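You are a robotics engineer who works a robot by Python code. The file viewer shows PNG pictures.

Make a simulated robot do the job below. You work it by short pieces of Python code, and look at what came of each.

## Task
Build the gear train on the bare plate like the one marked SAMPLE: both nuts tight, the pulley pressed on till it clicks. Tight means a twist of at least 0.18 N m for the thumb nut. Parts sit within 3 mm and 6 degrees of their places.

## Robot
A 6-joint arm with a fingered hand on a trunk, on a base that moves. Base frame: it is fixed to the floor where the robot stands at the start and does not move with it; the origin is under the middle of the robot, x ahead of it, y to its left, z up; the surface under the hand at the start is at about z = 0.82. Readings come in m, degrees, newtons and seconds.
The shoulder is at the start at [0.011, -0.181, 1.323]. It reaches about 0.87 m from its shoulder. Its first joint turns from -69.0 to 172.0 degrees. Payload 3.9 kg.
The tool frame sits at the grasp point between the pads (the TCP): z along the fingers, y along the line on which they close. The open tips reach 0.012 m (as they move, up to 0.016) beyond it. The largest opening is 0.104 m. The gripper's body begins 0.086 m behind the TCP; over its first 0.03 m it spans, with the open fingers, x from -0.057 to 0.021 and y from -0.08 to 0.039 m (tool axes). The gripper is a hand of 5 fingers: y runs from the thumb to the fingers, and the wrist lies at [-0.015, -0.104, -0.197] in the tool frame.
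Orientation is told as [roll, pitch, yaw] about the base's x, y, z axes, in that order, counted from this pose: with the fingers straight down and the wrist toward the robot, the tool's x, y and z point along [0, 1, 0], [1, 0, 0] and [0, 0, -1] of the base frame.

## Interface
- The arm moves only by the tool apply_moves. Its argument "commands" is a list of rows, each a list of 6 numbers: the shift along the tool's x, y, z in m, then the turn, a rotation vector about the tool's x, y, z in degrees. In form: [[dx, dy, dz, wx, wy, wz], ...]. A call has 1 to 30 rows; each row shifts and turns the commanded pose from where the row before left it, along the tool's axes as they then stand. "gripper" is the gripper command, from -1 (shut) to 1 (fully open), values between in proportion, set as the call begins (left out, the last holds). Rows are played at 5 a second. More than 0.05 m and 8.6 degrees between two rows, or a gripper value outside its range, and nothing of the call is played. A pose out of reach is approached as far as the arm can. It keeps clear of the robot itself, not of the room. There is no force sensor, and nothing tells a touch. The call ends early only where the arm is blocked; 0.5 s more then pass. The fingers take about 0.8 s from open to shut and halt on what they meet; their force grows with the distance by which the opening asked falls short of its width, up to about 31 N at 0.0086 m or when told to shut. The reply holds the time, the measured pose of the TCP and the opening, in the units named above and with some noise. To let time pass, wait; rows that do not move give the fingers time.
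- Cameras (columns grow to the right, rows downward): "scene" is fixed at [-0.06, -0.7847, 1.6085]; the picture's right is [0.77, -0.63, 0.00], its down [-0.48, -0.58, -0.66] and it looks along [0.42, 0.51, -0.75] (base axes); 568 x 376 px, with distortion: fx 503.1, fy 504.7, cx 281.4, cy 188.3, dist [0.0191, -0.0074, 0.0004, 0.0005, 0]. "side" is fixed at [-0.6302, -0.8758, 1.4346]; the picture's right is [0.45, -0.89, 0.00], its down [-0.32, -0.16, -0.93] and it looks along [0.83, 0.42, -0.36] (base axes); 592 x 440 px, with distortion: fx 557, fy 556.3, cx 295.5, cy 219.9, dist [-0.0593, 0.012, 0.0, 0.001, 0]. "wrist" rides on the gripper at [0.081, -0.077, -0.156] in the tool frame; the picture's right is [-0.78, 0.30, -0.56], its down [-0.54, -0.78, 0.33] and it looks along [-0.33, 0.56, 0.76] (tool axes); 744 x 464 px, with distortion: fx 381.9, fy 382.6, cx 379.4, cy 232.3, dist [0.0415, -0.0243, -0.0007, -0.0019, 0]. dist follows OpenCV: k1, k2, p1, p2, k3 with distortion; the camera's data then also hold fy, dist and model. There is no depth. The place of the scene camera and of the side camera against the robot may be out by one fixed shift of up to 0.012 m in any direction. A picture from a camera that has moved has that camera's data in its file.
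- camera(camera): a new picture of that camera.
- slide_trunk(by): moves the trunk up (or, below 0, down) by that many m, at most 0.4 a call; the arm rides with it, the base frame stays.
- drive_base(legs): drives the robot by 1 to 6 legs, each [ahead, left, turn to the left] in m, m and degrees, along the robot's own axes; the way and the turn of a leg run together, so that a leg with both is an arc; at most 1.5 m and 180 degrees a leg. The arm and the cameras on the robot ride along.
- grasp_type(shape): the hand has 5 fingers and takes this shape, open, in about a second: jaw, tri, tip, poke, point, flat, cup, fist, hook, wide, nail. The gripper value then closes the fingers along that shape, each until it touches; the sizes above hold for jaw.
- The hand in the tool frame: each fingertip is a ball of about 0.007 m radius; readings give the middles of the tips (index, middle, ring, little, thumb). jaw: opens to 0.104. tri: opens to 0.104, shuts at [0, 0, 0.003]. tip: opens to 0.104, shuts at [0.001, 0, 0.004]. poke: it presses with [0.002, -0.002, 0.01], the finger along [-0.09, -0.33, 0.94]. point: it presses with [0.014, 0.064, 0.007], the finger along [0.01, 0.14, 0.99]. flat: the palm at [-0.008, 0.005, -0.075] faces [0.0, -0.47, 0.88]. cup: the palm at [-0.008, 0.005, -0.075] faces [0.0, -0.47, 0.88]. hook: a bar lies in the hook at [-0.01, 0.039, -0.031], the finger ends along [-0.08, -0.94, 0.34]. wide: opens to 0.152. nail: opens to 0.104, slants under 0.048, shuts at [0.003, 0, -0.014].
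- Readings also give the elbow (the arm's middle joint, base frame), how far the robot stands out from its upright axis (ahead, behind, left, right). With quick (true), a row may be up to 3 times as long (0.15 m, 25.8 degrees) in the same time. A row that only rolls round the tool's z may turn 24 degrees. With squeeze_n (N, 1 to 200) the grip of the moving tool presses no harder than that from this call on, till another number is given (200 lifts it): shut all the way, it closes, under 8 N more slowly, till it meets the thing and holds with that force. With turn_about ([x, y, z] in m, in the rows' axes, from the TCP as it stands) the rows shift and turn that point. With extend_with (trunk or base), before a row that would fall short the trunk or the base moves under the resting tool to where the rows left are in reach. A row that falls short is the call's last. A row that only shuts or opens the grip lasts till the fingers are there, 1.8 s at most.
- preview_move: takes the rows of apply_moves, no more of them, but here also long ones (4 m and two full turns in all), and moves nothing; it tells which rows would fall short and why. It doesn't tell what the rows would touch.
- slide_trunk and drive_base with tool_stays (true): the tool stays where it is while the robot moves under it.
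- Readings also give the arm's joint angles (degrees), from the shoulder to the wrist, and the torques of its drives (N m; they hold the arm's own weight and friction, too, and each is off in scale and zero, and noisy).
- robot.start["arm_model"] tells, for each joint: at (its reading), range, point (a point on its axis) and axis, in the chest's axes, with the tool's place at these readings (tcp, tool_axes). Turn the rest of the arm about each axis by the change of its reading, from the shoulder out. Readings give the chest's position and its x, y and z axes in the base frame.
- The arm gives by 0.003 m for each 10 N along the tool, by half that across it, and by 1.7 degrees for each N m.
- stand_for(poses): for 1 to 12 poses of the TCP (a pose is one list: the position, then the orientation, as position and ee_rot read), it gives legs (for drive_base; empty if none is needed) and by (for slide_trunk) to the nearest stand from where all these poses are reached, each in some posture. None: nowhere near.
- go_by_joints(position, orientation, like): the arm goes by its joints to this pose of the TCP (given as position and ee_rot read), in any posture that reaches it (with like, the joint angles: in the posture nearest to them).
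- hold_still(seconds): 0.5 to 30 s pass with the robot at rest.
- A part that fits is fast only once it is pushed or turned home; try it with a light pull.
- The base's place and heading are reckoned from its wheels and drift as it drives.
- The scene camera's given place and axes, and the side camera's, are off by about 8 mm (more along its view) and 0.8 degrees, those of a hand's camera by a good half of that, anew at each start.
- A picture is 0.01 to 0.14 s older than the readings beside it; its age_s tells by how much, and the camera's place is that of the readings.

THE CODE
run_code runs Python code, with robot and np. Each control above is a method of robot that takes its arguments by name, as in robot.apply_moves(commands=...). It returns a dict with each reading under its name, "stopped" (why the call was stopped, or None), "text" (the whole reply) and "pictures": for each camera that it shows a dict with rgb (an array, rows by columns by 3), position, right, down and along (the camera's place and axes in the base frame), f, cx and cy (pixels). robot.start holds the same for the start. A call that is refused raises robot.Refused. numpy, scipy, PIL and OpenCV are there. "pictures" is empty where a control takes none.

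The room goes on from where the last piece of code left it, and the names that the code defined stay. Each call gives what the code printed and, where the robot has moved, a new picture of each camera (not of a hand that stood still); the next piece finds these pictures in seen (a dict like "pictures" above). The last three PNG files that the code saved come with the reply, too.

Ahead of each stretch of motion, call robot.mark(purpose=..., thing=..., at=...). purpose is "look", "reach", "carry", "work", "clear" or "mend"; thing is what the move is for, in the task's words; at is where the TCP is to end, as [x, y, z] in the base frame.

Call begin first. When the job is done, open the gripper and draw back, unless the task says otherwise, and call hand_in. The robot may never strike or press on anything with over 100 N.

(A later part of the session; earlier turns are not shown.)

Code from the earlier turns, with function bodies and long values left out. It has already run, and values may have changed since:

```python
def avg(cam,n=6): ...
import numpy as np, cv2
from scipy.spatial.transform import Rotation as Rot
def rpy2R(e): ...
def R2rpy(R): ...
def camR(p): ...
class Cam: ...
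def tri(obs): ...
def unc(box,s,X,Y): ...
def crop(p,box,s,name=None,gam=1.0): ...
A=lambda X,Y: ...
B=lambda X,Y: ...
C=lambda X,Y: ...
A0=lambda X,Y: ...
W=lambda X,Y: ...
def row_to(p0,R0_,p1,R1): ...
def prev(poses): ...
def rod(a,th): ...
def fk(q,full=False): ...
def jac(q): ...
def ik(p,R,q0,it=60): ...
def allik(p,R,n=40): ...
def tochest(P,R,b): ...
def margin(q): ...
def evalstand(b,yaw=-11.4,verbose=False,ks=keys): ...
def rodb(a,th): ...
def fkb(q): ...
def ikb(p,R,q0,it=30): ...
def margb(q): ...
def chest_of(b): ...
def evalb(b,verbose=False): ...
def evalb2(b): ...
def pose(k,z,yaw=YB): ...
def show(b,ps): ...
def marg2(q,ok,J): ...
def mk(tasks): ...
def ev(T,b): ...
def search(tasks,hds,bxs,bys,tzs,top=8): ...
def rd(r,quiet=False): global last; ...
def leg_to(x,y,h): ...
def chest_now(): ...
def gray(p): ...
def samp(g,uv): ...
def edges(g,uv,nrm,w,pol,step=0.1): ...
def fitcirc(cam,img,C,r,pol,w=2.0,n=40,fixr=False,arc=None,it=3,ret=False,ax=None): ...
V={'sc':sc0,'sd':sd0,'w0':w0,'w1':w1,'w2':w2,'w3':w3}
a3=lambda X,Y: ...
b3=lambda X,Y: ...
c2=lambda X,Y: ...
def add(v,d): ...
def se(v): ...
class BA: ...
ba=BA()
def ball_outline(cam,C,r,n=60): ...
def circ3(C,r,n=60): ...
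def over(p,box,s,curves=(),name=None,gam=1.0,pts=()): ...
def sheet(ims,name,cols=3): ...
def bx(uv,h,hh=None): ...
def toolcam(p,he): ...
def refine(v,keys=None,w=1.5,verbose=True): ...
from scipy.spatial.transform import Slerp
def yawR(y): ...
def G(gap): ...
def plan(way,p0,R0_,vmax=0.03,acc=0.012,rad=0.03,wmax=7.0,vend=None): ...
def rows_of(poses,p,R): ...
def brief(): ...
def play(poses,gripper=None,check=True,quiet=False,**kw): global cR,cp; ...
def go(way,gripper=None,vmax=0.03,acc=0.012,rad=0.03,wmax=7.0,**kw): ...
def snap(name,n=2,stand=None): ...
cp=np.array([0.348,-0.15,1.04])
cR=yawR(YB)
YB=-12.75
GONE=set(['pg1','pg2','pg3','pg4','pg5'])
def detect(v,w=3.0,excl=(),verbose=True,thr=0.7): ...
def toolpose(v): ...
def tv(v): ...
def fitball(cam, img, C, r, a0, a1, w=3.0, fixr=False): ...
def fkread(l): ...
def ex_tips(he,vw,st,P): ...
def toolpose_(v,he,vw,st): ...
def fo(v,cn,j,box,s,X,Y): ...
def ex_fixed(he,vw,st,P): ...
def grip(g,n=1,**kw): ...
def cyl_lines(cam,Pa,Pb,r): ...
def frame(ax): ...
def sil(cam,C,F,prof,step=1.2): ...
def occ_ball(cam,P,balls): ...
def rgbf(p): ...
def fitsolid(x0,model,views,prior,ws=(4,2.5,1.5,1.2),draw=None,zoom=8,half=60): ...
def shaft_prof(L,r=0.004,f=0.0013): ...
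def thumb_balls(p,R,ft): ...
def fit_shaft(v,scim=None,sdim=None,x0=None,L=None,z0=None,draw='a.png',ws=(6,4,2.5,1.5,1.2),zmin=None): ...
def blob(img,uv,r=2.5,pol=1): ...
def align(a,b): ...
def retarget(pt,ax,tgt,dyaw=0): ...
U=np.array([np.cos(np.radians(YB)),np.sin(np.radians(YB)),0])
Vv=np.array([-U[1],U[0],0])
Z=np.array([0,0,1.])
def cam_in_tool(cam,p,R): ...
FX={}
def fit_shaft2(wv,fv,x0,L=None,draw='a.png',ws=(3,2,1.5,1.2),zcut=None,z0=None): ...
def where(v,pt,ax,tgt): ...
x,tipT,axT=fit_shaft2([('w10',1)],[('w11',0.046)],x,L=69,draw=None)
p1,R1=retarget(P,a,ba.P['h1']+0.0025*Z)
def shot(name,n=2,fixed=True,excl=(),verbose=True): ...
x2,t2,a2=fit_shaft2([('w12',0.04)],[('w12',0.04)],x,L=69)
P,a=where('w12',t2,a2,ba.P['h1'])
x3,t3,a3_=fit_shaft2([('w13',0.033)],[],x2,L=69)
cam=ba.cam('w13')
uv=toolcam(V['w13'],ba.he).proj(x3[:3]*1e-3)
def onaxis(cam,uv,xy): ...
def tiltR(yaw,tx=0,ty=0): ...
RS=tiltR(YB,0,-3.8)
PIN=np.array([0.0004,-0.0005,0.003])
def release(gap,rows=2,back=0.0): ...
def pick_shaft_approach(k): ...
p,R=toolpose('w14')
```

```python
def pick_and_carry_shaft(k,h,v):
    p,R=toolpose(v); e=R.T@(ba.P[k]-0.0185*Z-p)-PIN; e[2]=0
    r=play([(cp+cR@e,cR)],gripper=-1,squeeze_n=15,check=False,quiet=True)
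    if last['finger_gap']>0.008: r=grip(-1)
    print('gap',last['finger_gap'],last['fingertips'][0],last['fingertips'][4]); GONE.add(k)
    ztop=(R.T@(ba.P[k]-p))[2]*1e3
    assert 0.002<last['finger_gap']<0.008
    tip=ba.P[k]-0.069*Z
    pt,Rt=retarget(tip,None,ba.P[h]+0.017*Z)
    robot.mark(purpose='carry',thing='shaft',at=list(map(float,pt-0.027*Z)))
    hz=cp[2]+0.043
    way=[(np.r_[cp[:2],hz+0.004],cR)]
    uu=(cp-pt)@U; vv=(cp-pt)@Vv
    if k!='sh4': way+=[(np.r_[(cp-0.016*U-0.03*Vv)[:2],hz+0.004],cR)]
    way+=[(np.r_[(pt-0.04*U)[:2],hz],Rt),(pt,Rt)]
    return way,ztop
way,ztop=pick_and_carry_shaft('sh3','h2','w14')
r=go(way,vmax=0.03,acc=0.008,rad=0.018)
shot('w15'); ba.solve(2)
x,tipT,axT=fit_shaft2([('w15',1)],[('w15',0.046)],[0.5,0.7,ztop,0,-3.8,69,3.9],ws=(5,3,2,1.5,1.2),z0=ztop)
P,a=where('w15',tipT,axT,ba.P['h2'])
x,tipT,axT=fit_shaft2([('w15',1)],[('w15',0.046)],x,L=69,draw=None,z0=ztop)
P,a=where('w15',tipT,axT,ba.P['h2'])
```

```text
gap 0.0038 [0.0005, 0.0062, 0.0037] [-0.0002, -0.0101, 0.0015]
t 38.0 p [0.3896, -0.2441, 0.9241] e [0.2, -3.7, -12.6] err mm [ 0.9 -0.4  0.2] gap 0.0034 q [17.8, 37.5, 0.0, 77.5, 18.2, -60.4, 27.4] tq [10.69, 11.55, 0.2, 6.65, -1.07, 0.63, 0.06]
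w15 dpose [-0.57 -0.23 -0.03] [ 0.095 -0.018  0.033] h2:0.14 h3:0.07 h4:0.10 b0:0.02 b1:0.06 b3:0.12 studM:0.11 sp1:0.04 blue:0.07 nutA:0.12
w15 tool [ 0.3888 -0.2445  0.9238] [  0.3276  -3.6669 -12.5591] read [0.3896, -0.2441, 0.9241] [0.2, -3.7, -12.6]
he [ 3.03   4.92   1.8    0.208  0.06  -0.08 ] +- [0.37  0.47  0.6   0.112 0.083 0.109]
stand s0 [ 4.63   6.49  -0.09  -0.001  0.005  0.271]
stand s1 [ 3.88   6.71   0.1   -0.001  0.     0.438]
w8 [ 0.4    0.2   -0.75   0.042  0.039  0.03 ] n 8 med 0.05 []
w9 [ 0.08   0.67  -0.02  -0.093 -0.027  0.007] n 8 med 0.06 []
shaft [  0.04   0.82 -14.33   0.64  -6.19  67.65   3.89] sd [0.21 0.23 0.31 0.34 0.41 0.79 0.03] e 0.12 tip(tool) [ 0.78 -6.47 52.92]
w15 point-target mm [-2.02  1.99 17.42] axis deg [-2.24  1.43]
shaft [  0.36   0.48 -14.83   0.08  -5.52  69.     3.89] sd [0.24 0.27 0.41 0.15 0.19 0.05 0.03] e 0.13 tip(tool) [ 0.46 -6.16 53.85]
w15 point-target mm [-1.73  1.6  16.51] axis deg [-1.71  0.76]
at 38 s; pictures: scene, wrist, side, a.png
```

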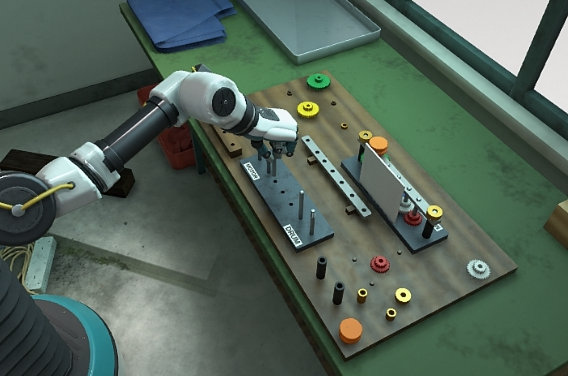

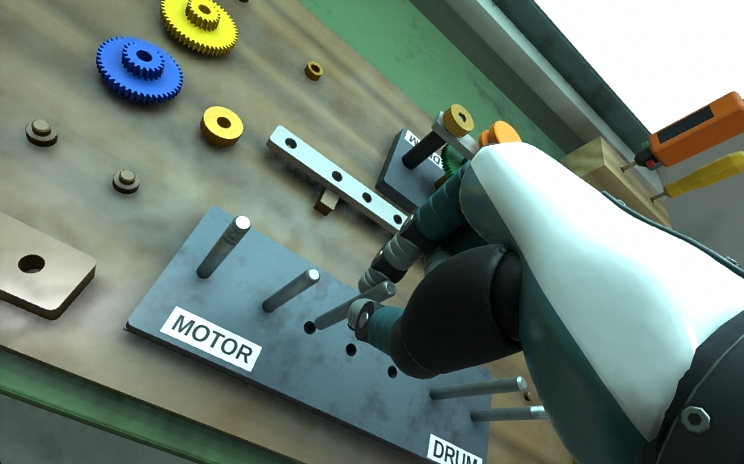

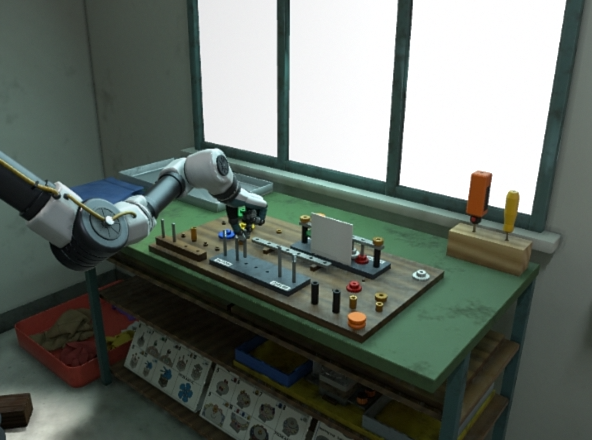

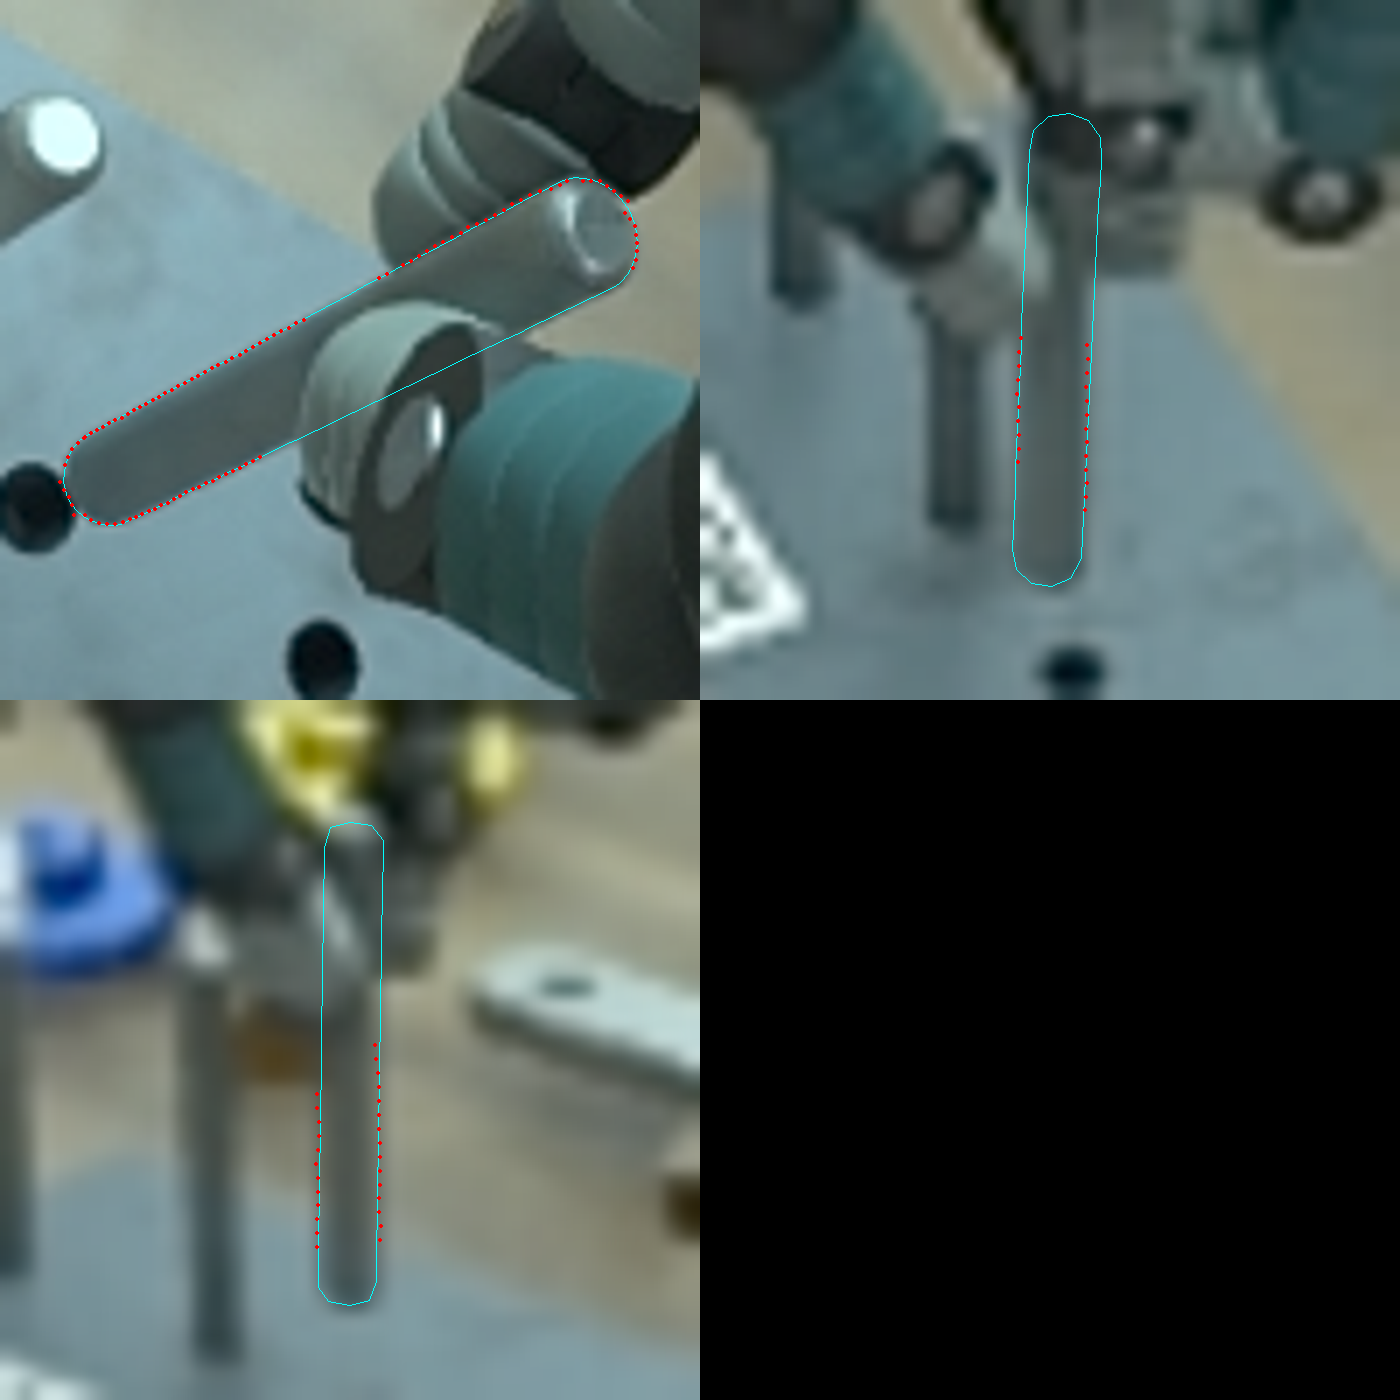

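```python
def insert_shaft(v,h,x,ztop,name):
    x,tipT,axT=fit_shaft2([(v,1)],[(v,0.046)],x,L=68.5,draw=None,z0=ztop)
    P,a=where(v,tipT,axT,ba.P[h]); hgt=P[2]-ba.P[h][2]
    p1,R1=retarget(P,a,ba.P[h])
    ps=[(p1+hgt*0.75*Z+0.4*(cp-p1)*[1,1,0],Slerp([0,1],Rot.from_matrix([cR,R1]))(0.6).as_matrix())]+[(p1+d*Z,R1) for d in(0.007,0.003,0.001,-0.001,-0.003,-0.0055)]
    play(ps,check=False); GONE.add(h)
    shot(name,fixed=False); p,R=toolpose(name); print('z lag mm',(p[2]-cp[2])*1e3)
    x2,t2,a2=fit_shaft2([(name,0.04)],[],x,L=68.5,draw='a.png')
    top=onaxis(ba.cam(name),toolcam(V[name],ba.he).proj(x2[:3]*1e-3),ba.P[h][:2]); print('top',top)
    return top,(p[2]-cp[2])
top,lag=insert_shaft('w15','h2',x,ztop,'w16')
if top[2]<0.9185 and lag<0.002:
    robot.mark(purpose='work',thing='shaft',at=list(map(float,cp-0.007*Z)))
    r=play([(cp-d*Z,cR) for d in(0.0025,0.005,0.007)],check=False)
    shot('w17',fixed=False); p,R=toolpose('w17'); print('lag',(p[2]-cp[2])*1e3)
    x2,t2,a2=fit_shaft2([('w17',0.033)],[],x,L=68.5,draw='a.png'); print('top',onaxis(ba.cam('w17'),toolcam(V['w17'],ba.he).proj(x2[:3]*1e-3),ba.P['h2'][:2]))
```

```text
shaft [  0.22   0.63 -14.59   0.29  -5.77  68.5    3.89] sd [0.22 0.24 0.37 0.15 0.18 0.05 0.03] e 0.12 tip(tool) [ 0.56 -6.27 53.56]
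w15 point-target mm [-1.83  1.72 16.8 ] axis deg [-1.92  1.01]
t 39.7 p [0.3893, -0.245, 0.9027] e [-0.7, -5.8, -12.4] err mm [ 0.6 -0.5  1.1] gap 0.0034 q [16.1, 35.8, 0.0, 75.4, 14.8, -55.1, 28.2] tq [10.37, 10.34, 0.4, 6.43, -1.03, 0.72, -0.07]
w16 dpose [ 0.35  0.79 -0.04] [ 0.067 -0.113  0.04 ] h3:0.04 b0:0.03 b1:0.02 b2:0.09 b3:0.06 studM:0.00 sp1:0.06 blue:0.03 nutA:0.03
w16 tool [ 0.3885 -0.2452  0.9019] [ -0.5472  -5.822  -12.472 ] read [0.3893, -0.245, 0.9027] [-0.7, -5.8, -12.4]
z lag mm 0.20491548938805781
shaft [  0.38   0.18 -14.59  -2.14  -1.88  68.5    4.01] sd [0.24 0.34 0.3  2.26 2.8  0.05 0.09] e 0.25 tip(tool) [-2.18 -2.07 53.83]
top [ 0.388  -0.2452  0.9153]
t 40.7 p [0.3875, -0.245, 0.8974] e [-0.6, -5.9, -12.5] err mm [-1.2 -0.5  2.8] gap 0.004 q [16.1, 35.4, 0.0, 74.4, 14.5, -54.1, 28.0] tq [9.23, 10.08, 0.33, 5.48, -0.66, 0.35, -0.14]
w17 dpose [ 0.08 -0.12 -0.5 ] [-0.092 -0.055  0.028] b0:0.09 b1:0.03 b2:0.07 b3:0.05 studM:0.04 sp1:0.12 blue:0.07 nutA:0.04
w17 tool [ 0.3884 -0.2457  0.8963] [ -0.5625  -5.9226 -12.4637] read [0.3875, -0.245, 0.8974] [-0.6, -5.9, -12.5]
lag 1.62567579197892
shaft [  0.01   0.33 -14.83  -1.58  -1.79  68.5    4.04] sd [0.29 0.38 0.3  3.56 4.33 0.05 0.09] e 0.21 tip(tool) [-1.87 -1.81 53.61]
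top [ 0.3875 -0.2456  0.9106]
at 41 s; pictures: scene, wrist, side, a.png
```

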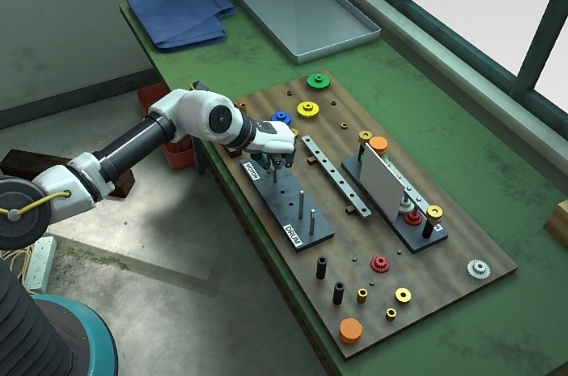

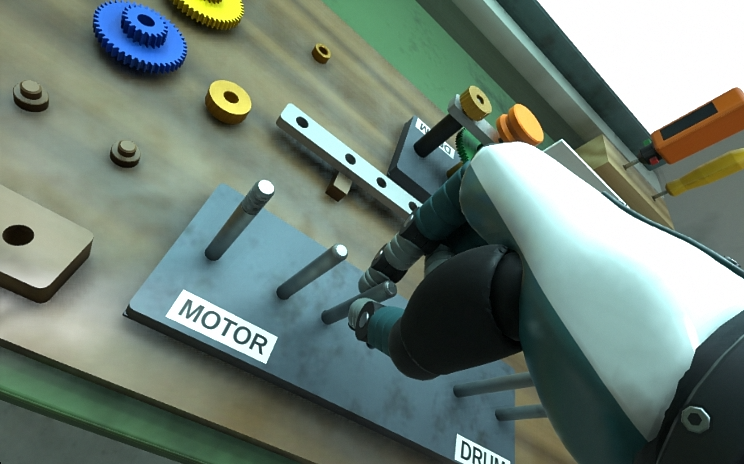

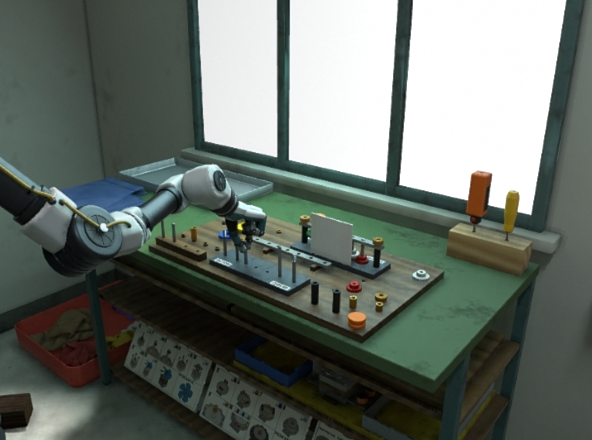

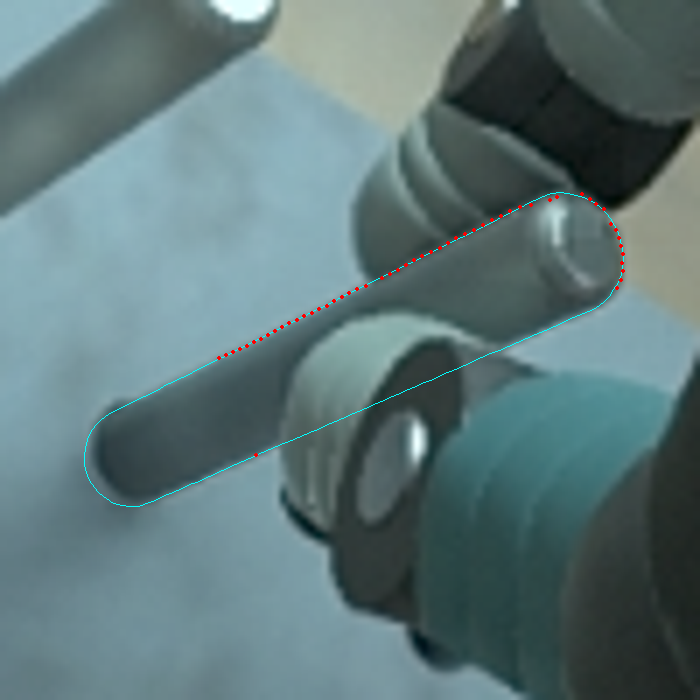

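```python
RS=tiltR(YB,0,-5.0); PIN=np.array([0.0003,-0.001,0.003])
robot.mark(purpose='clear',thing='shaft',at=list(map(float,cp+0.04*Z)))
release(0.022,2,0.002)
r=pick_shaft_approach('sh2')
shot('w18',fixed=False)
p,R=toolpose('w18'); e=(R.T@(ba.P['sh2']-0.0185*Z-p)-PIN)*1e3; print('pinch pt err (tool mm)',e)
assert np.abs(e[:2]).max()<2
way,ztop=pick_and_carry_shaft('sh2','h3','w18')
r=go(way,vmax=0.03,acc=0.008,rad=0.018)
shot('w19'); ba.solve(2)
x,tipT,axT=fit_shaft2([('w19',1)],[('w19',0.046)],[0.3,0.6,ztop,0,-5,68.5,3.9],ws=(5,3,2,1.5,1.2),z0=ztop)
P,a=where('w19',tipT,axT,ba.P['h3'])
```

```text
t 44.5 p [0.4021, -0.0238, 0.8915] e [-0.1, -4.9, -12.6] err mm [ 0.3 -0.1 -2.4] gap 0.0225 q [27.7, 7.0, 0.0, 70.7, -15.6, -61.9, 33.1] tq [13.9, 2.66, 0.64, 7.72, -1.18, 0.78, 0.06]
w18 dpose [-0.94 -0.88  0.31] [-0.023 -0.067 -0.028] sh1:0.03 sp4:0.08 yellow:0.05 green:0.03
w18 tool [ 0.4028 -0.0256  0.8923] [  0.0008  -4.922  -12.6204] read [0.4021, -0.0238, 0.8915] [-0.1, -4.9, -12.6]
pinch pt err (tool mm) [ 0.9722 -1.0197 -1.6912]
t 45.9 p [0.4024, -0.0233, 0.8924] e [0.0, -4.9, -12.6] err mm [ 1.3 -0.8 -1.4] gap 0.0036 q [27.6, 6.9, 0.0, 70.8, -15.7, -61.9, 33.1] tq [13.92, 2.7, 0.38, 7.48, -1.2, 0.74, 0.02]
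tips [0.0025, 0.0084, 0.0038] [-0.0076, -0.0039, -0.0509] [-0.002, -0.0079, 0.0019] None
gap 0.0036 [0.0025, 0.0084, 0.0038] [-0.002, -0.0079, 0.0019]
t 49.2 p [0.3808, -0.2742, 0.9246] e [0.0, -4.9, -12.6] err mm [-1.   0.3  1. ] gap 0.0036 q [13.9, 42.1, 0.0, 78.2, 22.0, -56.8, 28.4] tq [9.27, 13.32, 0.23, 6.76, -1.15, 0.84, 0.07]
w19 dpose [-0.51 -0.72 -0.77] [0.061 0.025 0.043] h3:0.08 h4:0.13 b0:0.06 b1:0.07 b2:0.05 b3:0.09 b4:0.06 studM:0.07 studD:0.25 sp1:0.07 blue:0.09 nutA:0.05
w19 tool [ 0.3812 -0.2745  0.9242] [  0.086   -4.8741 -12.5698] read [0.3808, -0.2742, 0.9246] [0.0, -4.9, -12.6]
he [ 2.92   4.89   1.6    0.2    0.085 -0.044] +- [0.34  0.41  0.56  0.096 0.074 0.085]
stand s0 [ 4.57   6.18  -0.06  -0.002  0.004  0.261]
stand s1 [ 3.8    6.48   0.14  -0.001  0.001  0.435]
w8 [ 0.48   0.28  -0.75   0.045  0.042  0.031] n 8 med 0.05 []
w9 [ 0.16   0.75  -0.01  -0.09  -0.023  0.008] n 8 med 0.05 []
shaft [ -0.88   1.5  -17.1   -0.12  -5.11  70.     3.87] sd [0.2  0.23 0.3  0.3  0.38 0.74 0.04] e 0.12 tip(tool) [-1.03 -4.73 52.63]
w19 point-target mm [-1.16  0.6  18.61] axis deg [-0.28 -0.04]
at 49 s; pictures: scene, wrist, side, a.png
```

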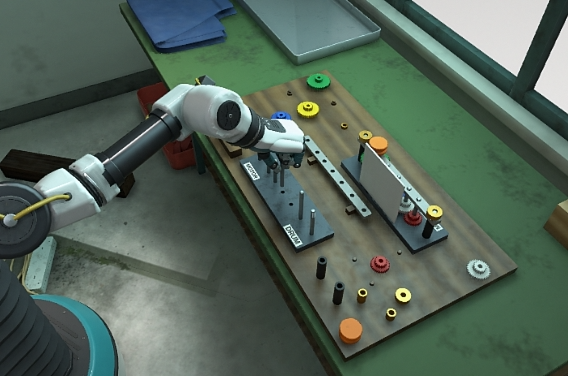

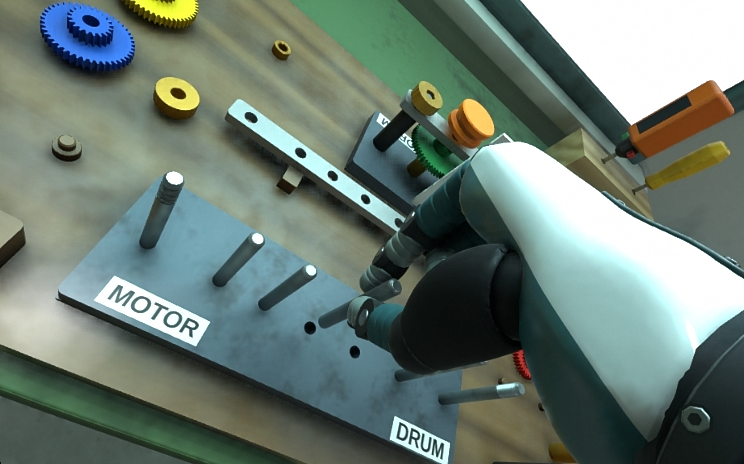

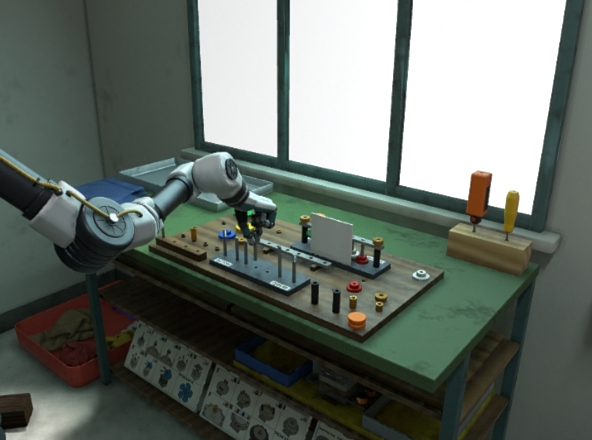

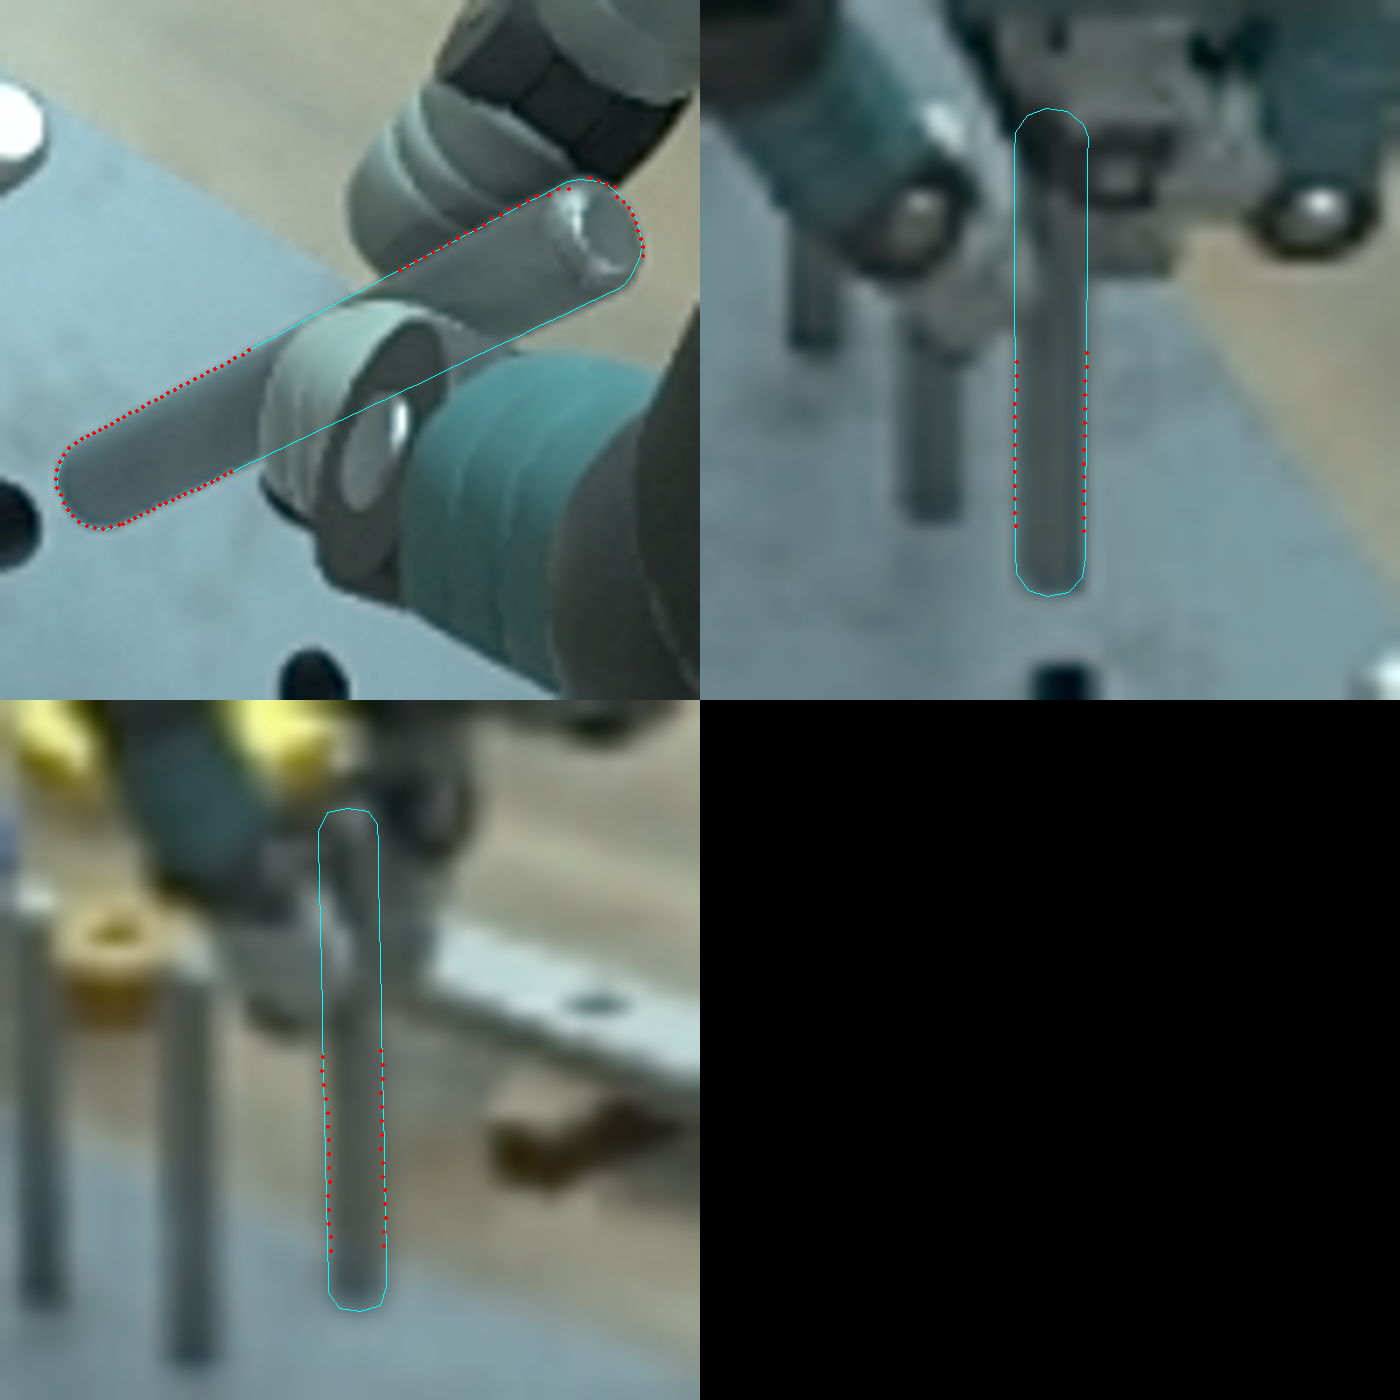

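```python
LSH=69.4
def insert_shaft(v,h,x,ztop,name):
    x,tipT,axT=fit_shaft2([(v,1)],[(v,0.046)],x,L=LSH,draw=None,z0=ztop)
    P,a=where(v,tipT,axT,ba.P[h]); hgt=P[2]-ba.P[h][2]
    p1,R1=retarget(P,a,ba.P[h])
    ps=[(p1+hgt*0.75*Z+0.4*(cp-p1)*[1,1,0],Slerp([0,1],Rot.from_matrix([cR,R1]))(0.6).as_matrix())]+[(p1+d*Z,R1) for d in(0.007,0.003,0.001,-0.001,-0.003,-0.0055)]
    play(ps,check=False); GONE.add(h)
    shot(name,fixed=False); p,R=toolpose(name); lag=p[2]-cp[2]; print('z lag mm',lag*1e3)
    x2,t2,a2=fit_shaft2([(name,0.04)],[],x,L=LSH,draw='a.png')
    top=onaxis(ba.cam(name),toolcam(V[name],ba.he).proj(x2[:3]*1e-3),ba.P[h][:2]); print('top',top)
    if top[2]<0.9185 and lag<0.002:
        robot.mark(purpose='work',thing='shaft',at=list(map(float,cp-0.007*Z)))
        r=play([(cp-d*Z,cR) for d in(0.0025,0.005,0.0072)],check=False)
        name+='b'; shot(name,fixed=False); p,R=toolpose(name); print('lag',(p[2]-cp[2])*1e3)
        x2,t2,a2=fit_shaft2([(name,0.033)],[],x,L=LSH,draw='a.png'); print('top',onaxis(ba.cam(name),toolcam(V[name],ba.he).proj(x2[:3]*1e-3),ba.P[h][:2]))
insert_shaft('w19','h3',x,ztop,'w20')
b=(*last['robot x, y, heading'],0)
for y in (YB,5,15): show(b,[[*(ba.P['sh1'][:2]),z,*R2rpy(tiltR(y,0,-5))] for z in (0.894,0.945)])
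```

```text
shaft [ -0.99   1.66 -16.92   0.1   -5.41  69.4    3.86] sd [0.2  0.22 0.31 0.14 0.17 0.05 0.04] e 0.12 tip(tool) [-0.87 -4.88 52.17]
w19 point-target mm [-1.31  0.79 19.05] axis deg [-0.52  0.24]
t 50.8 p [0.3828, -0.2751, 0.9007] e [-0.2, -5.4, -12.5] err mm [ 0.2 -0.   1.7] gap 0.0035 q [14.3, 39.8, 0.0, 74.1, 20.1, -52.8, 27.2] tq [10.0, 12.39, 0.33, 5.73, -1.1, 0.75, -0.08]
w20 dpose [ 0.1   1.34 -0.96] [-0.041 -0.076 -0.014] h4:0.08 b0:0.02 b1:0.04 b2:0.07 b3:0.06 studM:0.02 sp1:0.01 nutA:0.04
w20 tool [ 0.3822 -0.2759  0.8995] [ -0.2043  -5.252  -12.6006] read [0.3828, -0.2751, 0.9007] [-0.2, -5.4, -12.5]
z lag mm 0.47451519619545746
shaft [ -1.18   1.41 -16.91  -1.05  -2.96  69.4    3.97] sd [0.24 0.34 0.3  2.42 2.93 0.05 0.09] e 0.19 tip(tool) [-2.45 -2.18 52.38]
top [ 0.3813 -0.2764  0.9173]
t 51.9 p [0.3824, -0.275, 0.8939] e [-0.1, -5.6, -12.6] err mm [-0.2  0.1  2.1] gap 0.0041 q [14.4, 39.2, 0.0, 73.1, 19.6, -51.7, 26.9] tq [8.76, 10.35, 0.45, 4.71, -0.71, 0.29, -0.09]
w20b dpose [-0.65  1.4  -1.07] [-0.026 -0.02  -0.049] b0:0.02 b1:0.09 b2:0.05 b3:0.02 studM:0.01 sp1:0.04 nutA:0.01
w20b tool [ 0.3823 -0.2749  0.8946] [ -0.1771  -5.5021 -12.5163] read [0.3824, -0.275, 0.8939] [-0.1, -5.6, -12.6]
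lag 2.825032427500873
shaft [ -1.82   2.34 -16.91   0.04  -5.71  69.4    3.96] sd [0.28 0.41 0.3  3.35 4.23 0.05 0.1 ] e 0.18 tip(tool) [-1.78 -4.56 52.15]
top [ 0.3819 -0.2759  0.9129]
[  0.411   0.019   0.894   0.     -5.    -12.75 ] [ 31.   2.  65. -22. -60.  36.] True 66 elbow(chest) [ 0.24 -0.19 -0.27]
[  0.411   0.019   0.945   0.     -5.    -12.75 ] [ 33.   2.  72. -20. -69.  32.] True 74 elbow(chest) [ 0.24 -0.19 -0.26]
[ 0.411  0.019  0.894 -0.    -5.     5.   ] [ 29.   6.  70.  -4. -58.  14.] True 73 elbow(chest) [ 0.23 -0.21 -0.27]
[ 0.411  0.019  0.945 -0.    -5.     5.   ] [ 31.   6.  77.  -3. -67.  13.] True 79 elbow(chest) [ 0.23 -0.21 -0.26]
[ 0.411  0.019  0.894  0.    -5.    15.   ] [ 29.   8.  71.   7. -59.   1.] True 74 elbow(chest) [ 0.23 -0.23 -0.27]
[ 0.411  0.019  0.945  0.    -5.    15.   ] [ 31.   9.  78.   7. -67.   2.] True 80 elbow(chest) [ 0.23 -0.23 -0.26]
at 52 s; pictures: scene, wrist, side, a.png
```

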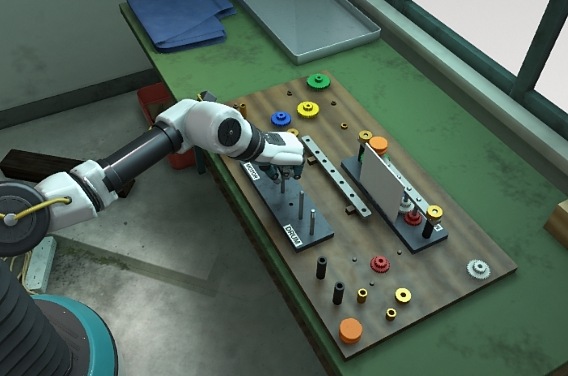

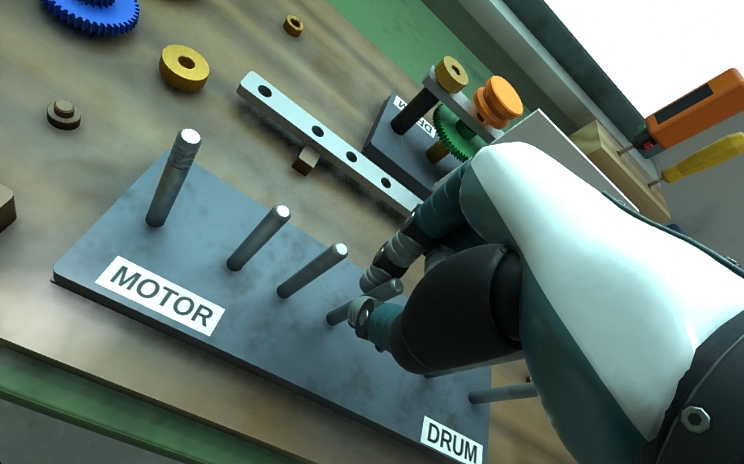

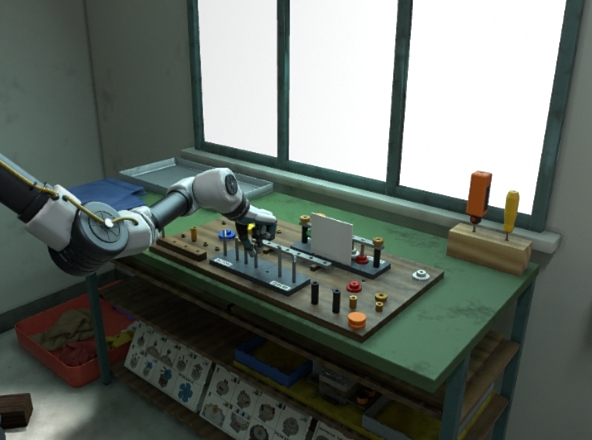

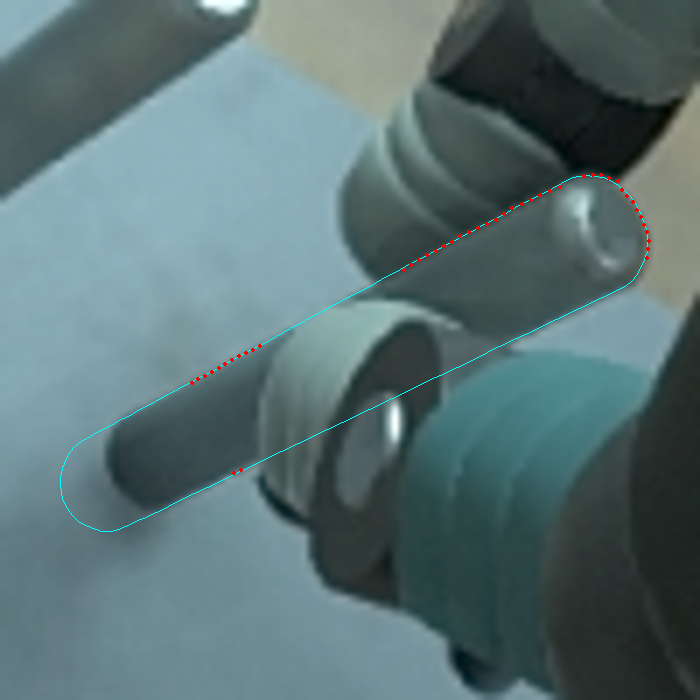

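```python
robot.mark(purpose='clear',thing='shaft',at=list(map(float,cp+0.04*Z)))
release(0.022,2,0.003)
r=pick_shaft_approach('sh1')
shot('w21',fixed=False)
p,R=toolpose('w21'); e=(R.T@(ba.P['sh1']-0.0185*Z-p)-PIN)*1e3; print('pinch pt err (tool mm)',e)
x,_,_=fit_shaft2([('w21',0.028)],[],np.r_[R.T@(ba.P['sh1']-p)*1e3,0,-5,69.4,3.9],L=69.4)
print(R.T@(ba.P['sh1']-p)*1e3,last['fingertips'])
```

```text
t 56.4 p [0.4126, 0.0193, 0.894] e [-0.1, -4.8, -12.7] err mm [ 1.3 -0.3  0.2] gap 0.0232 q [31.7, 2.1, 0.0, 64.6, -21.2, -60.6, 35.5] tq [14.83, 1.02, 0.47, 7.94, -1.05, 0.5, -0.02]
w21 dpose [-0.31 -0.54 -0.1 ] [-0.008  0.031 -0.14 ] green:0.02
w21 tool [0.4117 0.0191 0.8943] [  0.0515  -4.6797 -12.7133] read [0.4126, 0.0193, 0.894] [-0.1, -4.8, -12.7]
pinch pt err (tool mm) [-0.3522 -0.3534  0.4753]
shaft [  0.11  -0.42 -14.95  -0.27  -4.23  69.4    3.91] sd [0.3  0.34 0.3  3.11 3.71 0.05 0.05] e 0.21 tip(tool) [-0.22 -5.54 54.26]
[ -0.0357   0.1559 -14.963 ] [[0.0003, 0.0183, 0.004], [-0.0092, -0.0039, -0.047], [-0.0247, -0.0067, -0.0554], [-0.0358, -0.0085, -0.0627], [-0.0004, -0.0197, 0.0031]]
at 56 s; pictures: scene, wrist, side, a.png
```

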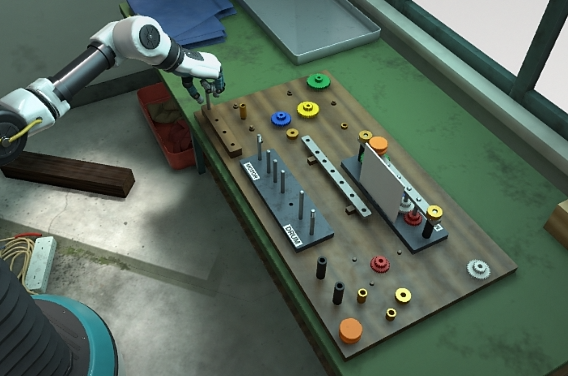

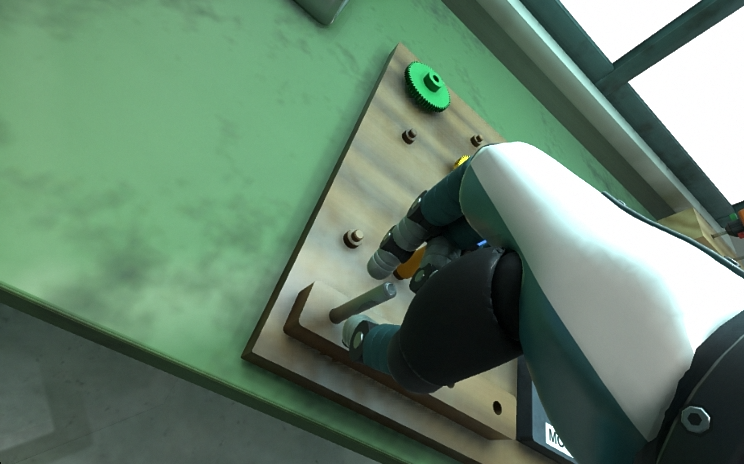

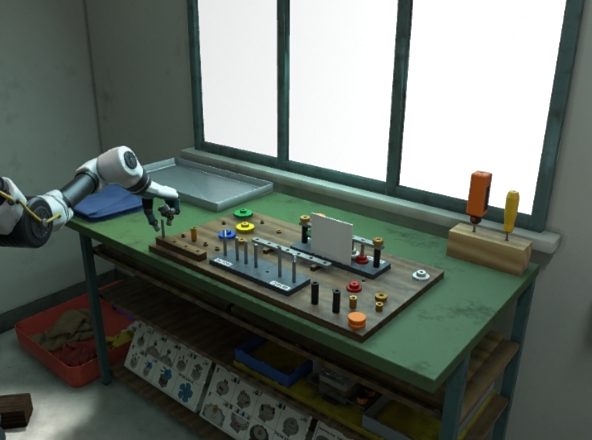

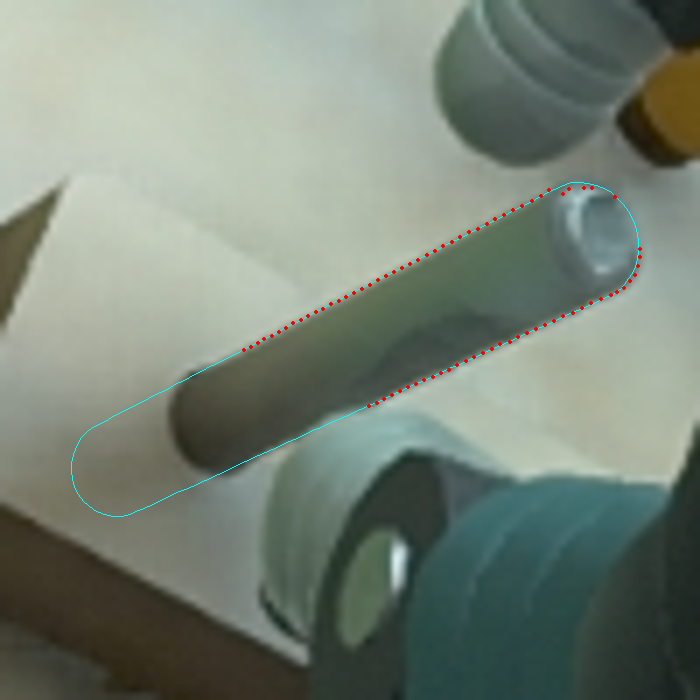

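```python
p,R=toolpose('w21'); e=R.T@(ba.P['sh1']-0.012*Z-p)-PIN
e[:2]+=np.array([0.0001,-0.0003]); d=cR@e
r=play([(cp+0.6*d,cR),(cp+d,cR)],check=False,quiet=True)
r=grip(-1,squeeze_n=15); GONE.add('sh1')
ztop=(R.T@(ba.P['sh1']-p-d))[2]*1e3; print(ztop)
assert 0.002<last['finger_gap']<0.008
pt,Rt=retarget(ba.P['sh1']-0.0694*Z,None,ba.P['h4']+0.017*Z,dyaw=8)
robot.mark(purpose='carry',thing='shaft',at=list(map(float,pt-0.027*Z)))
hz=cp[2]+0.043
way=[(np.r_[cp[:2],hz+0.004],cR),(np.r_[(pt-0.045*U+0.02*Vv)[:2],hz+0.002],Rt),(pt,Rt)]
r=go(way,vmax=0.035,acc=0.008,rad=0.02)
shot('w22'); ba.solve(2)
x,tipT,axT=fit_shaft2([('w22',1)],[('w22',0.052)],[0.3,0.0,ztop,0,-5,69.4,3.9],ws=(5,3,2,1.5,1.2),z0=ztop)
P,a=where('w22',tipT,axT,ba.P['h4'])
```

```text
t 58.2 p [0.411, 0.0183, 0.9001] e [0.0, -4.7, -12.7] err mm [ 0.4 -1.2  0.3] gap 0.0052 q [31.7, 2.1, 0.0, 65.9, -20.9, -61.8, 35.0] tq [14.45, 1.59, 0.38, 7.31, -1.16, 0.69, 0.02]
tips [0.0005, 0.0051, 0.004] [-0.0094, -0.0039, -0.0505] [0.0002, -0.0118, 0.0028] None
-8.960542559880258
t 61.7 p [0.375, -0.3088, 0.9305] e [0.1, -4.9, -5.0] err mm [0.6 1.2 0.6] gap 0.0027 q [10.4, 49.8, 0.0, 76.9, 36.9, -51.1, 17.8] tq [9.25, 15.25, 0.54, 5.39, -1.01, 0.86, -0.02]
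w22 dpose [-0.15  1.32 -0.28] [ 0.023  0.048 -0.019] h4:0.14 b0:0.03 b1:0.04 b2:0.11 b3:0.12 b4:0.13 studM:0.05 studD:0.05 sp1:0.09 nutA:0.08
w22 tool [ 0.3736 -0.31    0.9293] [ 0.195  -4.806  -4.9823] read [0.375, -0.3088, 0.9305] [0.1, -4.9, -5.0]
he [ 2.87   4.96   1.03   0.214  0.088 -0.063] +- [0.33  0.38  0.54  0.089 0.07  0.074]
stand s0 [ 5.08   5.4   -0.    -0.003  0.002  0.292]
stand s1 [ 4.04   5.7    0.23  -0.    -0.     0.472]
w8 [ 0.5    0.26  -0.76   0.044  0.038  0.034] n 8 med 0.05 []
w9 [ 0.19   0.72  -0.02  -0.09  -0.028  0.012] n 8 med 0.05 []
shaft [-1.34 -0.17 -8.87 -0.2  -7.34 69.68  3.9 ] sd [0.21 0.24 0.32 0.32 0.41 0.79 0.03] e 0.20 tip(tool) [-1.59 -9.07 60.23]
w22 point-target mm [-4.86 -0.92 15.79] axis deg [-2.52  0.23]
at 62 s; pictures: scene, wrist, side, a.png
```

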